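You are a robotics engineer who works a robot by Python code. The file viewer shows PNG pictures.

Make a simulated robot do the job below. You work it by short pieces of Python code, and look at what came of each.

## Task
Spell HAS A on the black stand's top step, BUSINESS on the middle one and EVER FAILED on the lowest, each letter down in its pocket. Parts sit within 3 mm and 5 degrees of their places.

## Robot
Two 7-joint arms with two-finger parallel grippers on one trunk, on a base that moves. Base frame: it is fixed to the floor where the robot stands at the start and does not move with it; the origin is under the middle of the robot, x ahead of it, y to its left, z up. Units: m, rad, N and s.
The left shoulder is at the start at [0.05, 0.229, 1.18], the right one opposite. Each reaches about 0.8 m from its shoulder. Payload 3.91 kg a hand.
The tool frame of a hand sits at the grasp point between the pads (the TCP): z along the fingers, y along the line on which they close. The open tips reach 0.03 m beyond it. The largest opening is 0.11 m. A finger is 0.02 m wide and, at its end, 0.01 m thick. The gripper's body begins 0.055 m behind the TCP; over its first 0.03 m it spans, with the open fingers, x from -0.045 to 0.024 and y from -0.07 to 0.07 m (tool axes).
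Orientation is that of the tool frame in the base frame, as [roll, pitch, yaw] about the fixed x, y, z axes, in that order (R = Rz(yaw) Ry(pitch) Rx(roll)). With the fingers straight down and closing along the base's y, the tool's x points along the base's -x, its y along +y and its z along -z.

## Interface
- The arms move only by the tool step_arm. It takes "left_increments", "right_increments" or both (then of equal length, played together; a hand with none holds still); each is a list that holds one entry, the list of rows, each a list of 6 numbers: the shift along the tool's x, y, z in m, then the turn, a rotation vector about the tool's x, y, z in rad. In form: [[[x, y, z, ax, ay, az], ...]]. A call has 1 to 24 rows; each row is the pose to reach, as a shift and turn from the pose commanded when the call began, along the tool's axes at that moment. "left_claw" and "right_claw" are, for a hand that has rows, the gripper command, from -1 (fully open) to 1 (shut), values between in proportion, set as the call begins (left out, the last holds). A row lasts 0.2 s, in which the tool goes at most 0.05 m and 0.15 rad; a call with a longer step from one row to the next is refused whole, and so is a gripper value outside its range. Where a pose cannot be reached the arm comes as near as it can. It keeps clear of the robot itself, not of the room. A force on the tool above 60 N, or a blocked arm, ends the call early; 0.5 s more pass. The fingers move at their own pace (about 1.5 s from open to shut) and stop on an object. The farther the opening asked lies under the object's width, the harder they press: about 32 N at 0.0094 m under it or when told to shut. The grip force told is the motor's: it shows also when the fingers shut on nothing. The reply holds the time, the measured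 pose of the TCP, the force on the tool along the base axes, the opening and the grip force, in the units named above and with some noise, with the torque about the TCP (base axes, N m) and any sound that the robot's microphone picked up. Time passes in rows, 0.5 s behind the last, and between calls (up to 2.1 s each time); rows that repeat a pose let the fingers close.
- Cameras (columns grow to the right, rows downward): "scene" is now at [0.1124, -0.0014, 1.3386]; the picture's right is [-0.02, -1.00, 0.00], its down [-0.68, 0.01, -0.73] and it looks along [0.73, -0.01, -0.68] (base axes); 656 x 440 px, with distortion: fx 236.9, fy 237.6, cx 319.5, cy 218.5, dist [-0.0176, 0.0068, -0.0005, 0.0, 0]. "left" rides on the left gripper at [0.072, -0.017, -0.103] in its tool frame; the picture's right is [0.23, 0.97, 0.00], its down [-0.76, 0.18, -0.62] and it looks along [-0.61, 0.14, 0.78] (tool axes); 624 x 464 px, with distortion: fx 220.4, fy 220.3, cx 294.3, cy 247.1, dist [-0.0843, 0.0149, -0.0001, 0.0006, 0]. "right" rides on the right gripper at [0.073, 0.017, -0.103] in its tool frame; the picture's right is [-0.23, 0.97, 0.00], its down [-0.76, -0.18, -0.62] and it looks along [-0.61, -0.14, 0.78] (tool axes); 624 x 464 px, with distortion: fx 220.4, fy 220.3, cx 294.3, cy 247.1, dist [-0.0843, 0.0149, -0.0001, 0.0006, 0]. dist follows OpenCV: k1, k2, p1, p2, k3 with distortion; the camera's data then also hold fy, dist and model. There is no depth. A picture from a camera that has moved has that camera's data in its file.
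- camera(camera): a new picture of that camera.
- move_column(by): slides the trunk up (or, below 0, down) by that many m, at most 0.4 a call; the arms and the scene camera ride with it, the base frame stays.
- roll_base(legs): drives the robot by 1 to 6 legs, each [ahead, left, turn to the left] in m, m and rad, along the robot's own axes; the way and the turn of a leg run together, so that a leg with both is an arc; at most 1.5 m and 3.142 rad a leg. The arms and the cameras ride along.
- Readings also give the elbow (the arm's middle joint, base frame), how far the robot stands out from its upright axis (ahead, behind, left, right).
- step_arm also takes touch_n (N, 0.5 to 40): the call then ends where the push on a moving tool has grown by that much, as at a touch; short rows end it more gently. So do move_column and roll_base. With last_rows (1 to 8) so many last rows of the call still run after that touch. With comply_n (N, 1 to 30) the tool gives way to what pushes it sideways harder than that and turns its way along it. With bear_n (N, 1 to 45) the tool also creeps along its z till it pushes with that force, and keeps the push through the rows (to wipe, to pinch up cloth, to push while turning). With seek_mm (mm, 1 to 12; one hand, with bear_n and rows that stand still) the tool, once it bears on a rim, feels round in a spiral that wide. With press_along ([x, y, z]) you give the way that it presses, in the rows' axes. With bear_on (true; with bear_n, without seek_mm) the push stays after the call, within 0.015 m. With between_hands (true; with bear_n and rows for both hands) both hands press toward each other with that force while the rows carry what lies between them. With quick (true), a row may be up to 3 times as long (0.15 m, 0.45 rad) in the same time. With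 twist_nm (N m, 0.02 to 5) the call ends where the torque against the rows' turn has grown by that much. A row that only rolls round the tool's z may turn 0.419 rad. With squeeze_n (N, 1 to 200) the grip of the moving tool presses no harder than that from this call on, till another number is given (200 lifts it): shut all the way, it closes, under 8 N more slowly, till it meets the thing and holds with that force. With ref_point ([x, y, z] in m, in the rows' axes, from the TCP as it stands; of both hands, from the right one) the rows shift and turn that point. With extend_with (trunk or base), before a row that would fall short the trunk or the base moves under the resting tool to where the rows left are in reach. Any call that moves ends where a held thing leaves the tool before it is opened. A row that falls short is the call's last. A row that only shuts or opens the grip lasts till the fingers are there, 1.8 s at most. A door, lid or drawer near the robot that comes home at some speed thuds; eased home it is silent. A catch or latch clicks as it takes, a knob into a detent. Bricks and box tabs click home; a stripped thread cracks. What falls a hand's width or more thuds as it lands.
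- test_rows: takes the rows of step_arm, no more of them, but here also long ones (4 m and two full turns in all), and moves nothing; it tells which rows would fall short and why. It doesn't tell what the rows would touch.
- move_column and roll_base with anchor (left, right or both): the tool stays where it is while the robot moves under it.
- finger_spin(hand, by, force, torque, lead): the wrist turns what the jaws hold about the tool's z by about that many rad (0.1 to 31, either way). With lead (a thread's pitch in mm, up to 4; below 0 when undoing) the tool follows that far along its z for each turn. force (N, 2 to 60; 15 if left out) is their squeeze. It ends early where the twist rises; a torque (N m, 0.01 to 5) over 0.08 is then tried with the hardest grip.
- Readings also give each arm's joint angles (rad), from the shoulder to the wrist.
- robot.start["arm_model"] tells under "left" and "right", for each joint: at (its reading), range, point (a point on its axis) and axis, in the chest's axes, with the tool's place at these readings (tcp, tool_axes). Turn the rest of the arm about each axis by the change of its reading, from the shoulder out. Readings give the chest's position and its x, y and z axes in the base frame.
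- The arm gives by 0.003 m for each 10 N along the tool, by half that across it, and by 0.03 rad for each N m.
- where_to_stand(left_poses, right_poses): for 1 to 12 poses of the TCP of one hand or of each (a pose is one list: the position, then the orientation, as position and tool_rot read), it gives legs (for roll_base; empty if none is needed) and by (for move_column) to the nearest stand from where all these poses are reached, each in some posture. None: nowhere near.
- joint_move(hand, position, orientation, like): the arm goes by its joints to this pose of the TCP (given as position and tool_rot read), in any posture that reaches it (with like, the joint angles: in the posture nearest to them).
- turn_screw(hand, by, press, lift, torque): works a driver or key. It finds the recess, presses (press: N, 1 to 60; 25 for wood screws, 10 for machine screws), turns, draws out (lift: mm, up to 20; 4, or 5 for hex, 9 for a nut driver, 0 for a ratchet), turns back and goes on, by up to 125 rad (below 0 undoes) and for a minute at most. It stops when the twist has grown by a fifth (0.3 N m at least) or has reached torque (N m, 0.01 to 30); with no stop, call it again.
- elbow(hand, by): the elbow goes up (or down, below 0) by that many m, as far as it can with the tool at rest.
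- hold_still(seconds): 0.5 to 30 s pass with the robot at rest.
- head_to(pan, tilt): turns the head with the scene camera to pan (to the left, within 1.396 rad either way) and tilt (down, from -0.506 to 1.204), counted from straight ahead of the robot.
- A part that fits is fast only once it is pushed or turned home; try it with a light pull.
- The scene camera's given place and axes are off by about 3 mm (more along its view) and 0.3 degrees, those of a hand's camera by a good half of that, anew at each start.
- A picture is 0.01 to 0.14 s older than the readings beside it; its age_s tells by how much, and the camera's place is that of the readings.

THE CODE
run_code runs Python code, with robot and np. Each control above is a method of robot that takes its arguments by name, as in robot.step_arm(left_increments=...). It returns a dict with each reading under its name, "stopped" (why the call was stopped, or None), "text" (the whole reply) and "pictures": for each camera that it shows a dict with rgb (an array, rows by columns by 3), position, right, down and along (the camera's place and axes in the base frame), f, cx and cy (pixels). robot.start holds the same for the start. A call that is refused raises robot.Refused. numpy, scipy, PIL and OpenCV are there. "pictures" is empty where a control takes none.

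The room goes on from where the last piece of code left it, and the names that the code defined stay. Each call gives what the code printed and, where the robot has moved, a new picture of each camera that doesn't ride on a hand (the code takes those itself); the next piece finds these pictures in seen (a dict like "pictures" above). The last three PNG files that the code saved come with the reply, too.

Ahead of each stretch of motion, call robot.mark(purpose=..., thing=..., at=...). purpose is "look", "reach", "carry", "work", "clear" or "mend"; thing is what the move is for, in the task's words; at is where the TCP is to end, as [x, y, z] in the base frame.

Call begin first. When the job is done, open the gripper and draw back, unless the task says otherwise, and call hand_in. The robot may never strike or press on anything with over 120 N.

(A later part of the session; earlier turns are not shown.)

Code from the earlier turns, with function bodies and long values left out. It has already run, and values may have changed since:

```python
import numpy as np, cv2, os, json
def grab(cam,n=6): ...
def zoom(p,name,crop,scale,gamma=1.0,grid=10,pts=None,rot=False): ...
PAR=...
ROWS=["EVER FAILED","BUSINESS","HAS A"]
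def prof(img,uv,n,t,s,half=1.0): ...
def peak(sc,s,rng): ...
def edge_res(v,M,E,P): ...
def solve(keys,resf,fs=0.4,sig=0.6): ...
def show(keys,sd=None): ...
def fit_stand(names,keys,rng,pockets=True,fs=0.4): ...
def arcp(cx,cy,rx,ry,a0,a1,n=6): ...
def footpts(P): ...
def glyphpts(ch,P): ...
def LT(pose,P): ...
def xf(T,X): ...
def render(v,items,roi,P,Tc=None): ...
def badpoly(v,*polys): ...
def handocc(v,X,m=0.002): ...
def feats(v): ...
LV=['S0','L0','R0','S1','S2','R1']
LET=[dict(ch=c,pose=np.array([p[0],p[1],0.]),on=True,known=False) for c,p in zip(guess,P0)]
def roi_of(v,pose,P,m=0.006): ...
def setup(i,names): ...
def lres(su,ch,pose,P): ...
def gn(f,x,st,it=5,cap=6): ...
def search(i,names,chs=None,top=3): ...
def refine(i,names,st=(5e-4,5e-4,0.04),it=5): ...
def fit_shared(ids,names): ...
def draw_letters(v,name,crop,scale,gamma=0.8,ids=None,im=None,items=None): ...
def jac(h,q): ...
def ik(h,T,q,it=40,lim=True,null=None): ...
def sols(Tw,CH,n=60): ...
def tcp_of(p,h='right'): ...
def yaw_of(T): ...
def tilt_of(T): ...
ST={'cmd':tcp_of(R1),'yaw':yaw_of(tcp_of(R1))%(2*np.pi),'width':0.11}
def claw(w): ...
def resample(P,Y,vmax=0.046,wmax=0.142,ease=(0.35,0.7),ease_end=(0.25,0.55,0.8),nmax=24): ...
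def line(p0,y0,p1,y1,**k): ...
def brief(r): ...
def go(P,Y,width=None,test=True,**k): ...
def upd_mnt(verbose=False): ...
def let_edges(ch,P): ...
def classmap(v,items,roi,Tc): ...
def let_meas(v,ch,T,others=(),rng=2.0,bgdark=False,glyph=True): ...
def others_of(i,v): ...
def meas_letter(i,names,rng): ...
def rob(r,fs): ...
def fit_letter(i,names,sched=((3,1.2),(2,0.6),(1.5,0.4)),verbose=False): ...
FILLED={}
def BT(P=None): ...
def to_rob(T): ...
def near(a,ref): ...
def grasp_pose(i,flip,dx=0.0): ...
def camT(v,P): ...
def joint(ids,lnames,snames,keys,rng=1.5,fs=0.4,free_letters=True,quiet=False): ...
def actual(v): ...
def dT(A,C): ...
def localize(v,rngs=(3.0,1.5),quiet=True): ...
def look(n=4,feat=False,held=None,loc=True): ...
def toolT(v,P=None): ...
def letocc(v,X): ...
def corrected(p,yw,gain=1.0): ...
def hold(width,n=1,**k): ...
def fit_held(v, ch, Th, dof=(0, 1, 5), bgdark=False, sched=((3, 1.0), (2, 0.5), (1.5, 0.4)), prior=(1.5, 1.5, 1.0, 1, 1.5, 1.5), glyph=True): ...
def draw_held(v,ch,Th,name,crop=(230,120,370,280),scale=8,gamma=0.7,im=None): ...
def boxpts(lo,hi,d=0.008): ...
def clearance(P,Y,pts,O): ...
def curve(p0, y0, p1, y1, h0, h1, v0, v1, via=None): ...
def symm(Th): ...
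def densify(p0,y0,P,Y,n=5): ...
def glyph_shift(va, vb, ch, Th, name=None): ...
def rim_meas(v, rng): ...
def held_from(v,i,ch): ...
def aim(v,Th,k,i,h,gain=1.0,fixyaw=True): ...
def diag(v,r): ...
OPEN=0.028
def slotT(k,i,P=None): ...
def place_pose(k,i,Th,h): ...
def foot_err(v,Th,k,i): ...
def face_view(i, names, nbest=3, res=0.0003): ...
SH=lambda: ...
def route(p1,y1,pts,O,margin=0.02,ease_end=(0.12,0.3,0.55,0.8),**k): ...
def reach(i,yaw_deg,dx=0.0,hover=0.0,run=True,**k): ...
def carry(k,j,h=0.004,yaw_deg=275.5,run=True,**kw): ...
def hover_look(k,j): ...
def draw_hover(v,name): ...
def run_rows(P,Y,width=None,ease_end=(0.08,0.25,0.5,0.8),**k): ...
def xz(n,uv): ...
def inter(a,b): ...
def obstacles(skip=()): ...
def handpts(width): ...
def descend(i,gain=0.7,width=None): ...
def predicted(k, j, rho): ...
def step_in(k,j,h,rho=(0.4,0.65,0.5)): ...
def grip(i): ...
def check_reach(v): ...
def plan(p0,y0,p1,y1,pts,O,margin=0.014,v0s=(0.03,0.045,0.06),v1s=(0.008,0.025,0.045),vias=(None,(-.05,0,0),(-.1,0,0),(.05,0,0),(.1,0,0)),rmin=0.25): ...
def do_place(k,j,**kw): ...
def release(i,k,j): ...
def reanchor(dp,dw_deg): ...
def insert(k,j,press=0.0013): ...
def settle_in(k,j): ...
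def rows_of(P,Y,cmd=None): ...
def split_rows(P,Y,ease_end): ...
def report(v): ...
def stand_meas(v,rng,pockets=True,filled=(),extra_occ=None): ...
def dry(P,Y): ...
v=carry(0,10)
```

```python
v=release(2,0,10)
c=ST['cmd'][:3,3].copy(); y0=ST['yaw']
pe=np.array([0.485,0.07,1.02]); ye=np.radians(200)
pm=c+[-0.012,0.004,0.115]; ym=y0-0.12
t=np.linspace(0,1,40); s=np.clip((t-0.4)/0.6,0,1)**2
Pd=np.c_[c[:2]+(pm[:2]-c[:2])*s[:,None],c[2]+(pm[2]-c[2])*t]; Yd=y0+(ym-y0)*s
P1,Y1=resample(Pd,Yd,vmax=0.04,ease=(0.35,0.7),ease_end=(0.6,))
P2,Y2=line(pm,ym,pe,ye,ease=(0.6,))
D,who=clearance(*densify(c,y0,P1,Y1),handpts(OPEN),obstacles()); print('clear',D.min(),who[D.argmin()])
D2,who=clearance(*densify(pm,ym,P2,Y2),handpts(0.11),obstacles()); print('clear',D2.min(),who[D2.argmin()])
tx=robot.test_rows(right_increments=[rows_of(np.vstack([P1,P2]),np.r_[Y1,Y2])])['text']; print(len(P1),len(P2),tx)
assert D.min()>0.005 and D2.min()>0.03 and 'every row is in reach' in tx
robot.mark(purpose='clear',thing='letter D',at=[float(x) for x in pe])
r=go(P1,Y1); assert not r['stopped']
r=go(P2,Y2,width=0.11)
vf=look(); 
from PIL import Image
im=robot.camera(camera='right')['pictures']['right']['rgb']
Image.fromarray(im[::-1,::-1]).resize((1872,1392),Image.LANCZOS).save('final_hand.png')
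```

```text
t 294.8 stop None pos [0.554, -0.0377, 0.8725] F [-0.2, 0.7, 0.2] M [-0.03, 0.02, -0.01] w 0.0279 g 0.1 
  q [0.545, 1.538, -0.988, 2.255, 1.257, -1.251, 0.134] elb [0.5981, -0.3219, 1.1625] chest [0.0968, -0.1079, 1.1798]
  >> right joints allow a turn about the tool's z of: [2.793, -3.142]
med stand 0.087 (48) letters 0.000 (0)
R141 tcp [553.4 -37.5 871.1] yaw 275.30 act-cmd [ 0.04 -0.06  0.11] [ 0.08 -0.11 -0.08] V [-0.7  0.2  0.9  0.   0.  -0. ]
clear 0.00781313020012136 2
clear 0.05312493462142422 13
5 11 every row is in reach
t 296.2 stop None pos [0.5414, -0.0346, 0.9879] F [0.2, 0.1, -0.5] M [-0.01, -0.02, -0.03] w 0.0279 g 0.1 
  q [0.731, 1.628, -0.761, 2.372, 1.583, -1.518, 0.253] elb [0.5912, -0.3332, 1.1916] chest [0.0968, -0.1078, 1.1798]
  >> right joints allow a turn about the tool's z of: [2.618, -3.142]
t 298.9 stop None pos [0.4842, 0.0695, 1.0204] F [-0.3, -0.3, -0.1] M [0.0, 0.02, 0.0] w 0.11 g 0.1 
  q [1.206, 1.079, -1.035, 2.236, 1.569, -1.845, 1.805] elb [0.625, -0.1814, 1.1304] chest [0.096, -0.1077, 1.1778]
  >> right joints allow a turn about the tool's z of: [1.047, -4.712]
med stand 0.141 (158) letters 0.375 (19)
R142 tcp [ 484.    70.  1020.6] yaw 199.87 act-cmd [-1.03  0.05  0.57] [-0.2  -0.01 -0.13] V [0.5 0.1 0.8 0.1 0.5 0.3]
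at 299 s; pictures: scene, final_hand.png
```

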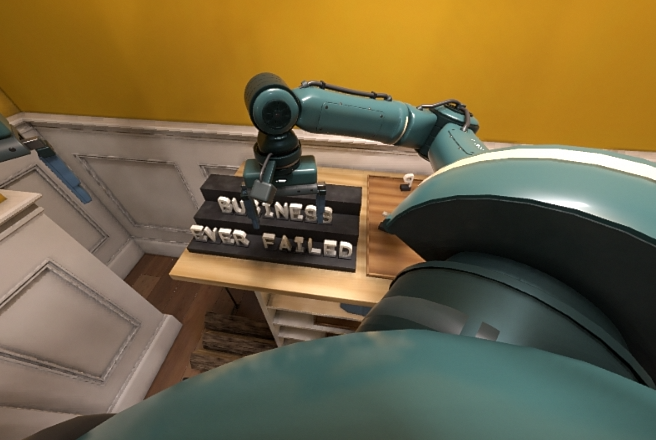

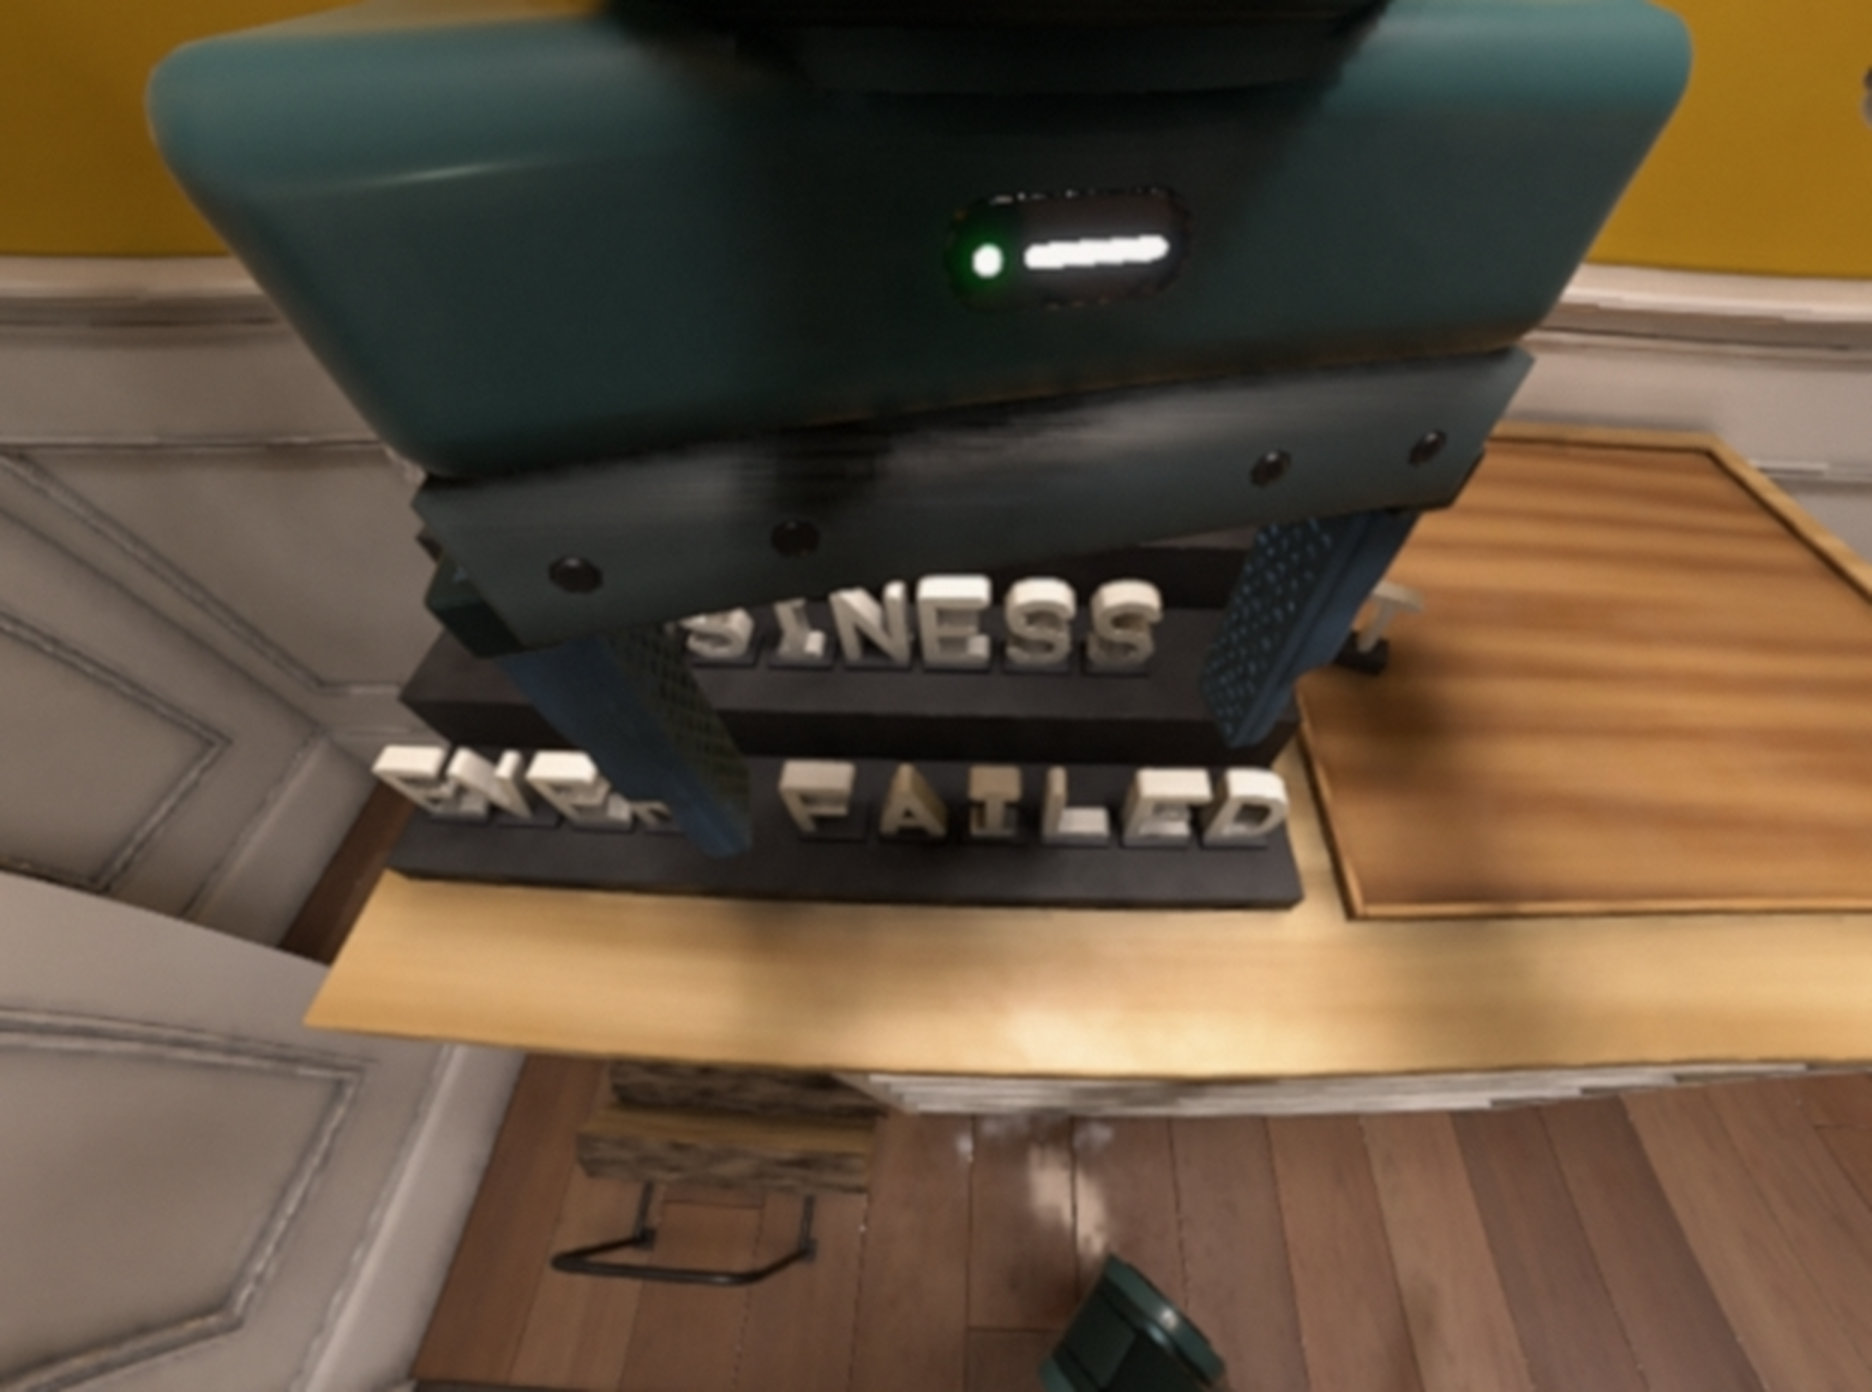

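```python
iml=robot.camera(camera='left')['pictures']['left']['rgb']
Image.fromarray(iml).resize((1248,928),Image.LANCZOS).save('left.png')
print(vf.keys())
```

```text
dict_keys(['p', 'cam', 'base', 'T', 'width', 'f', 'g', 'present', 'name', 'filled', 'held', 'cmd', 'placed', 'occ'])
at 299 s; pictures: left.png
```

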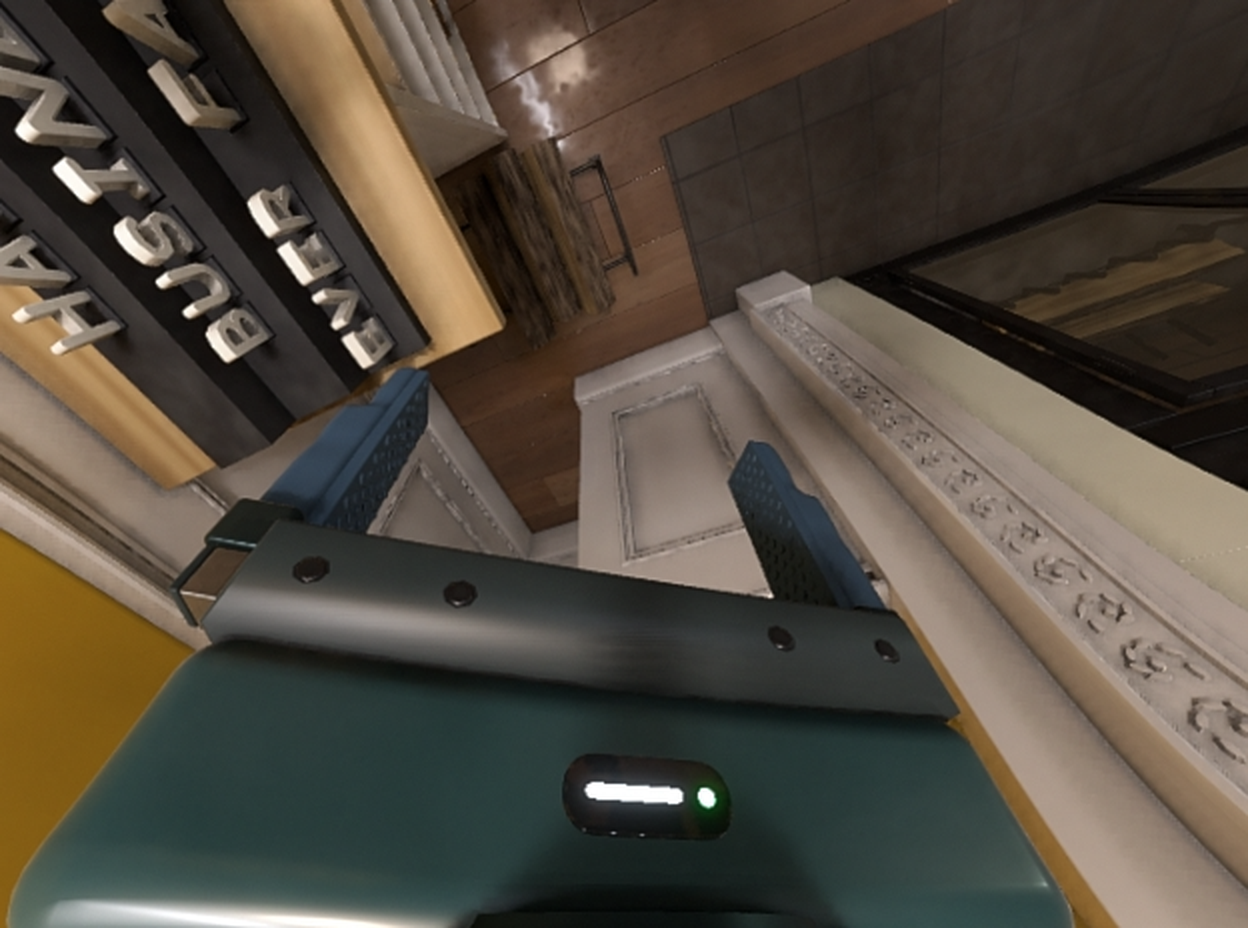

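```python
items=[('',LET[i]['ch'],slotT(*s)) for s,i in FILLED.items() if s[0]<2]+[('',LET[i]['ch'],LT(LET[i]['pose'],PAR)) for i in (15,)]
im=draw_letters(vf,None,(140,160,510,280),5,0.7,items=items); Image.fromarray(im[::-1,::-1]).save('ov.png')
pl=grab('left',8); im=zoom(pl,None,(0,0,240,260),5,0.6,grid=0); Image.fromarray(im).rotate(-125,Image.BICUBIC,expand=True).save('left.png')
print(len(FILLED),[''.join(LET[FILLED[(k,j)]]['ch'] if (k,j) in FILLED else ' ' for j in range(len(ROWS[k]))) for k in (2,1,0)])
# earlier right-hand picture that saw the top row, taken while the R was carried
print([n for n in LV[-14:]])
vm=ST['mid']; items=[('',LET[i]['ch'],slotT(*s)) for s,i in FILLED.items() if s in vm['filled']]
im=draw_letters(vm,None,(150,60,624,330),3,0.7,items=items); Image.fromarray(im[::-1,::-1]).save('ov2.png')
```

```text
22 ['HAS A', 'BUSINESS', 'EVER FAILED']
['R84', 'R90', 'R91', 'R93', 'R98', 'R103', 'R104', 'R106', 'R111', 'R116', 'R121', 'R127', 'R132', 'R137']
at 299 s; pictures: ov.png, left.png, ov2.png
```

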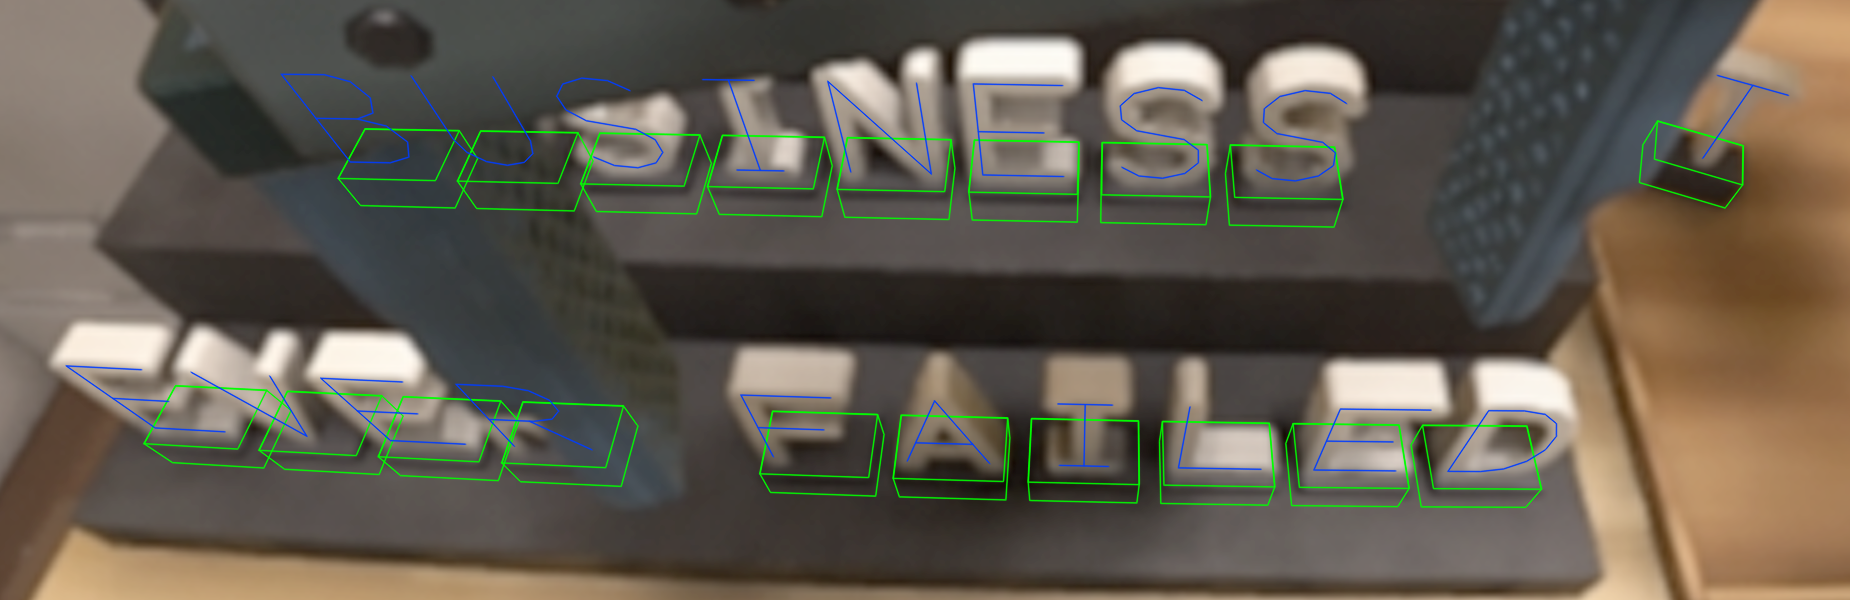

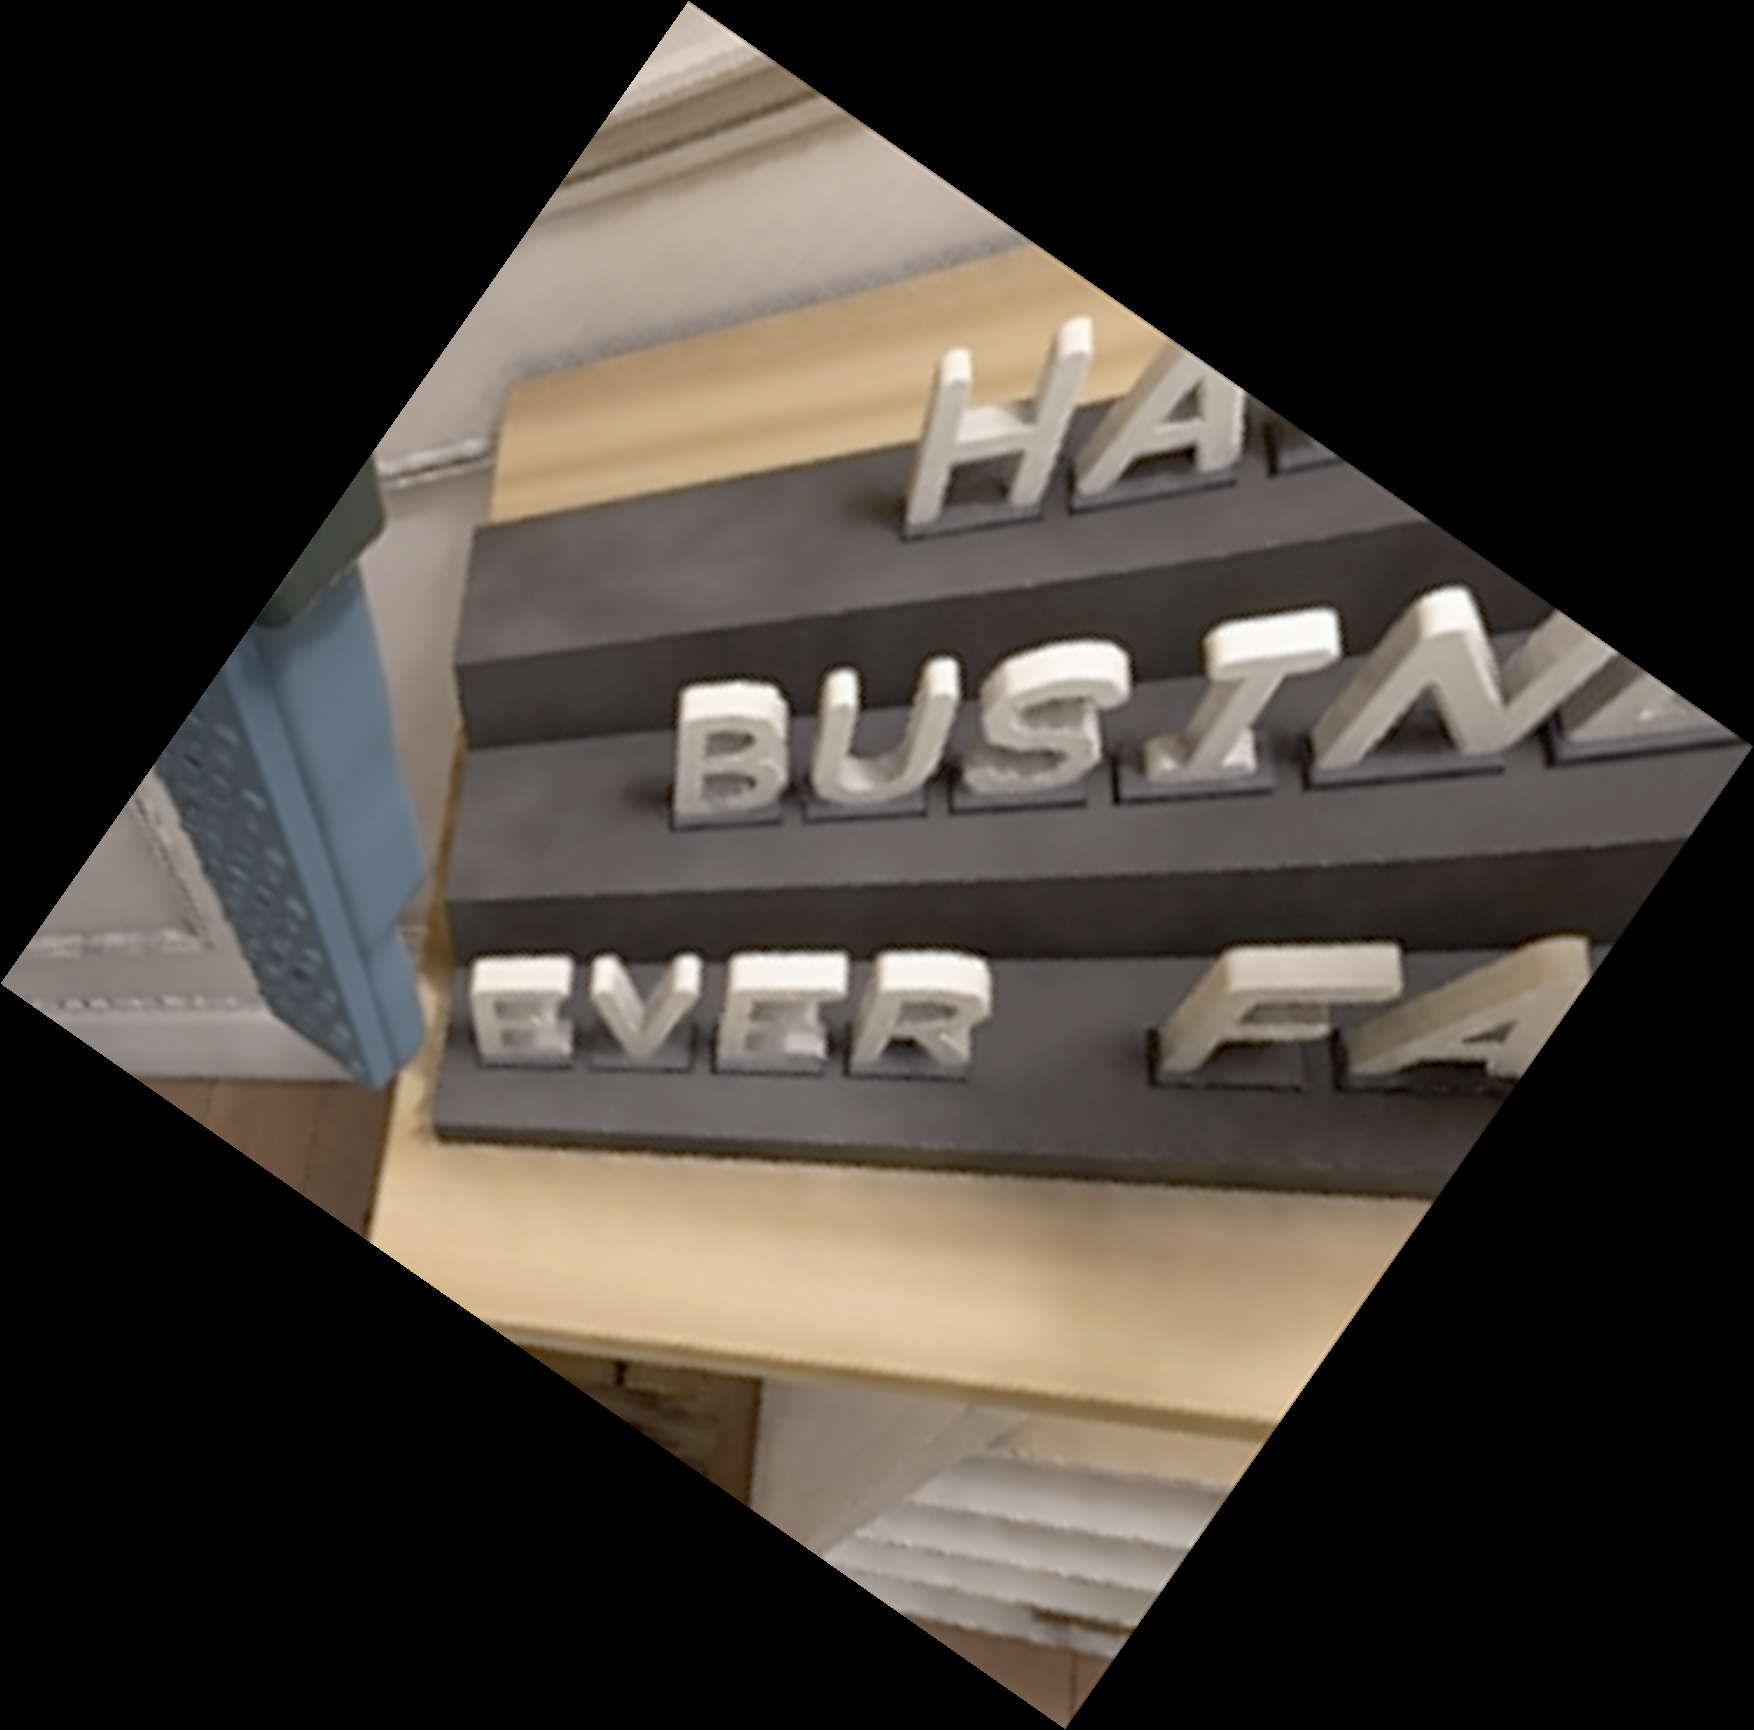

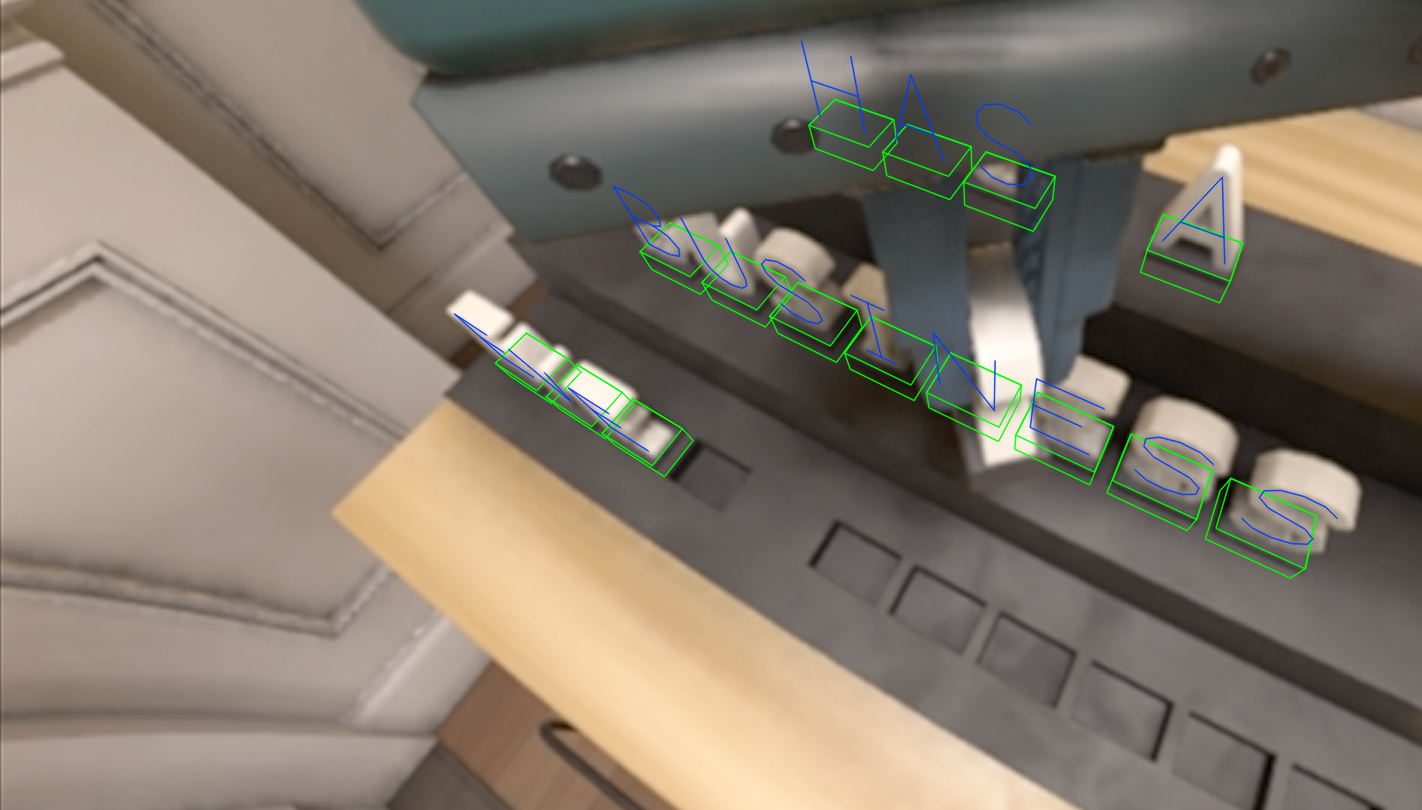

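Request:
hand_in()

```text
Handed in.
```

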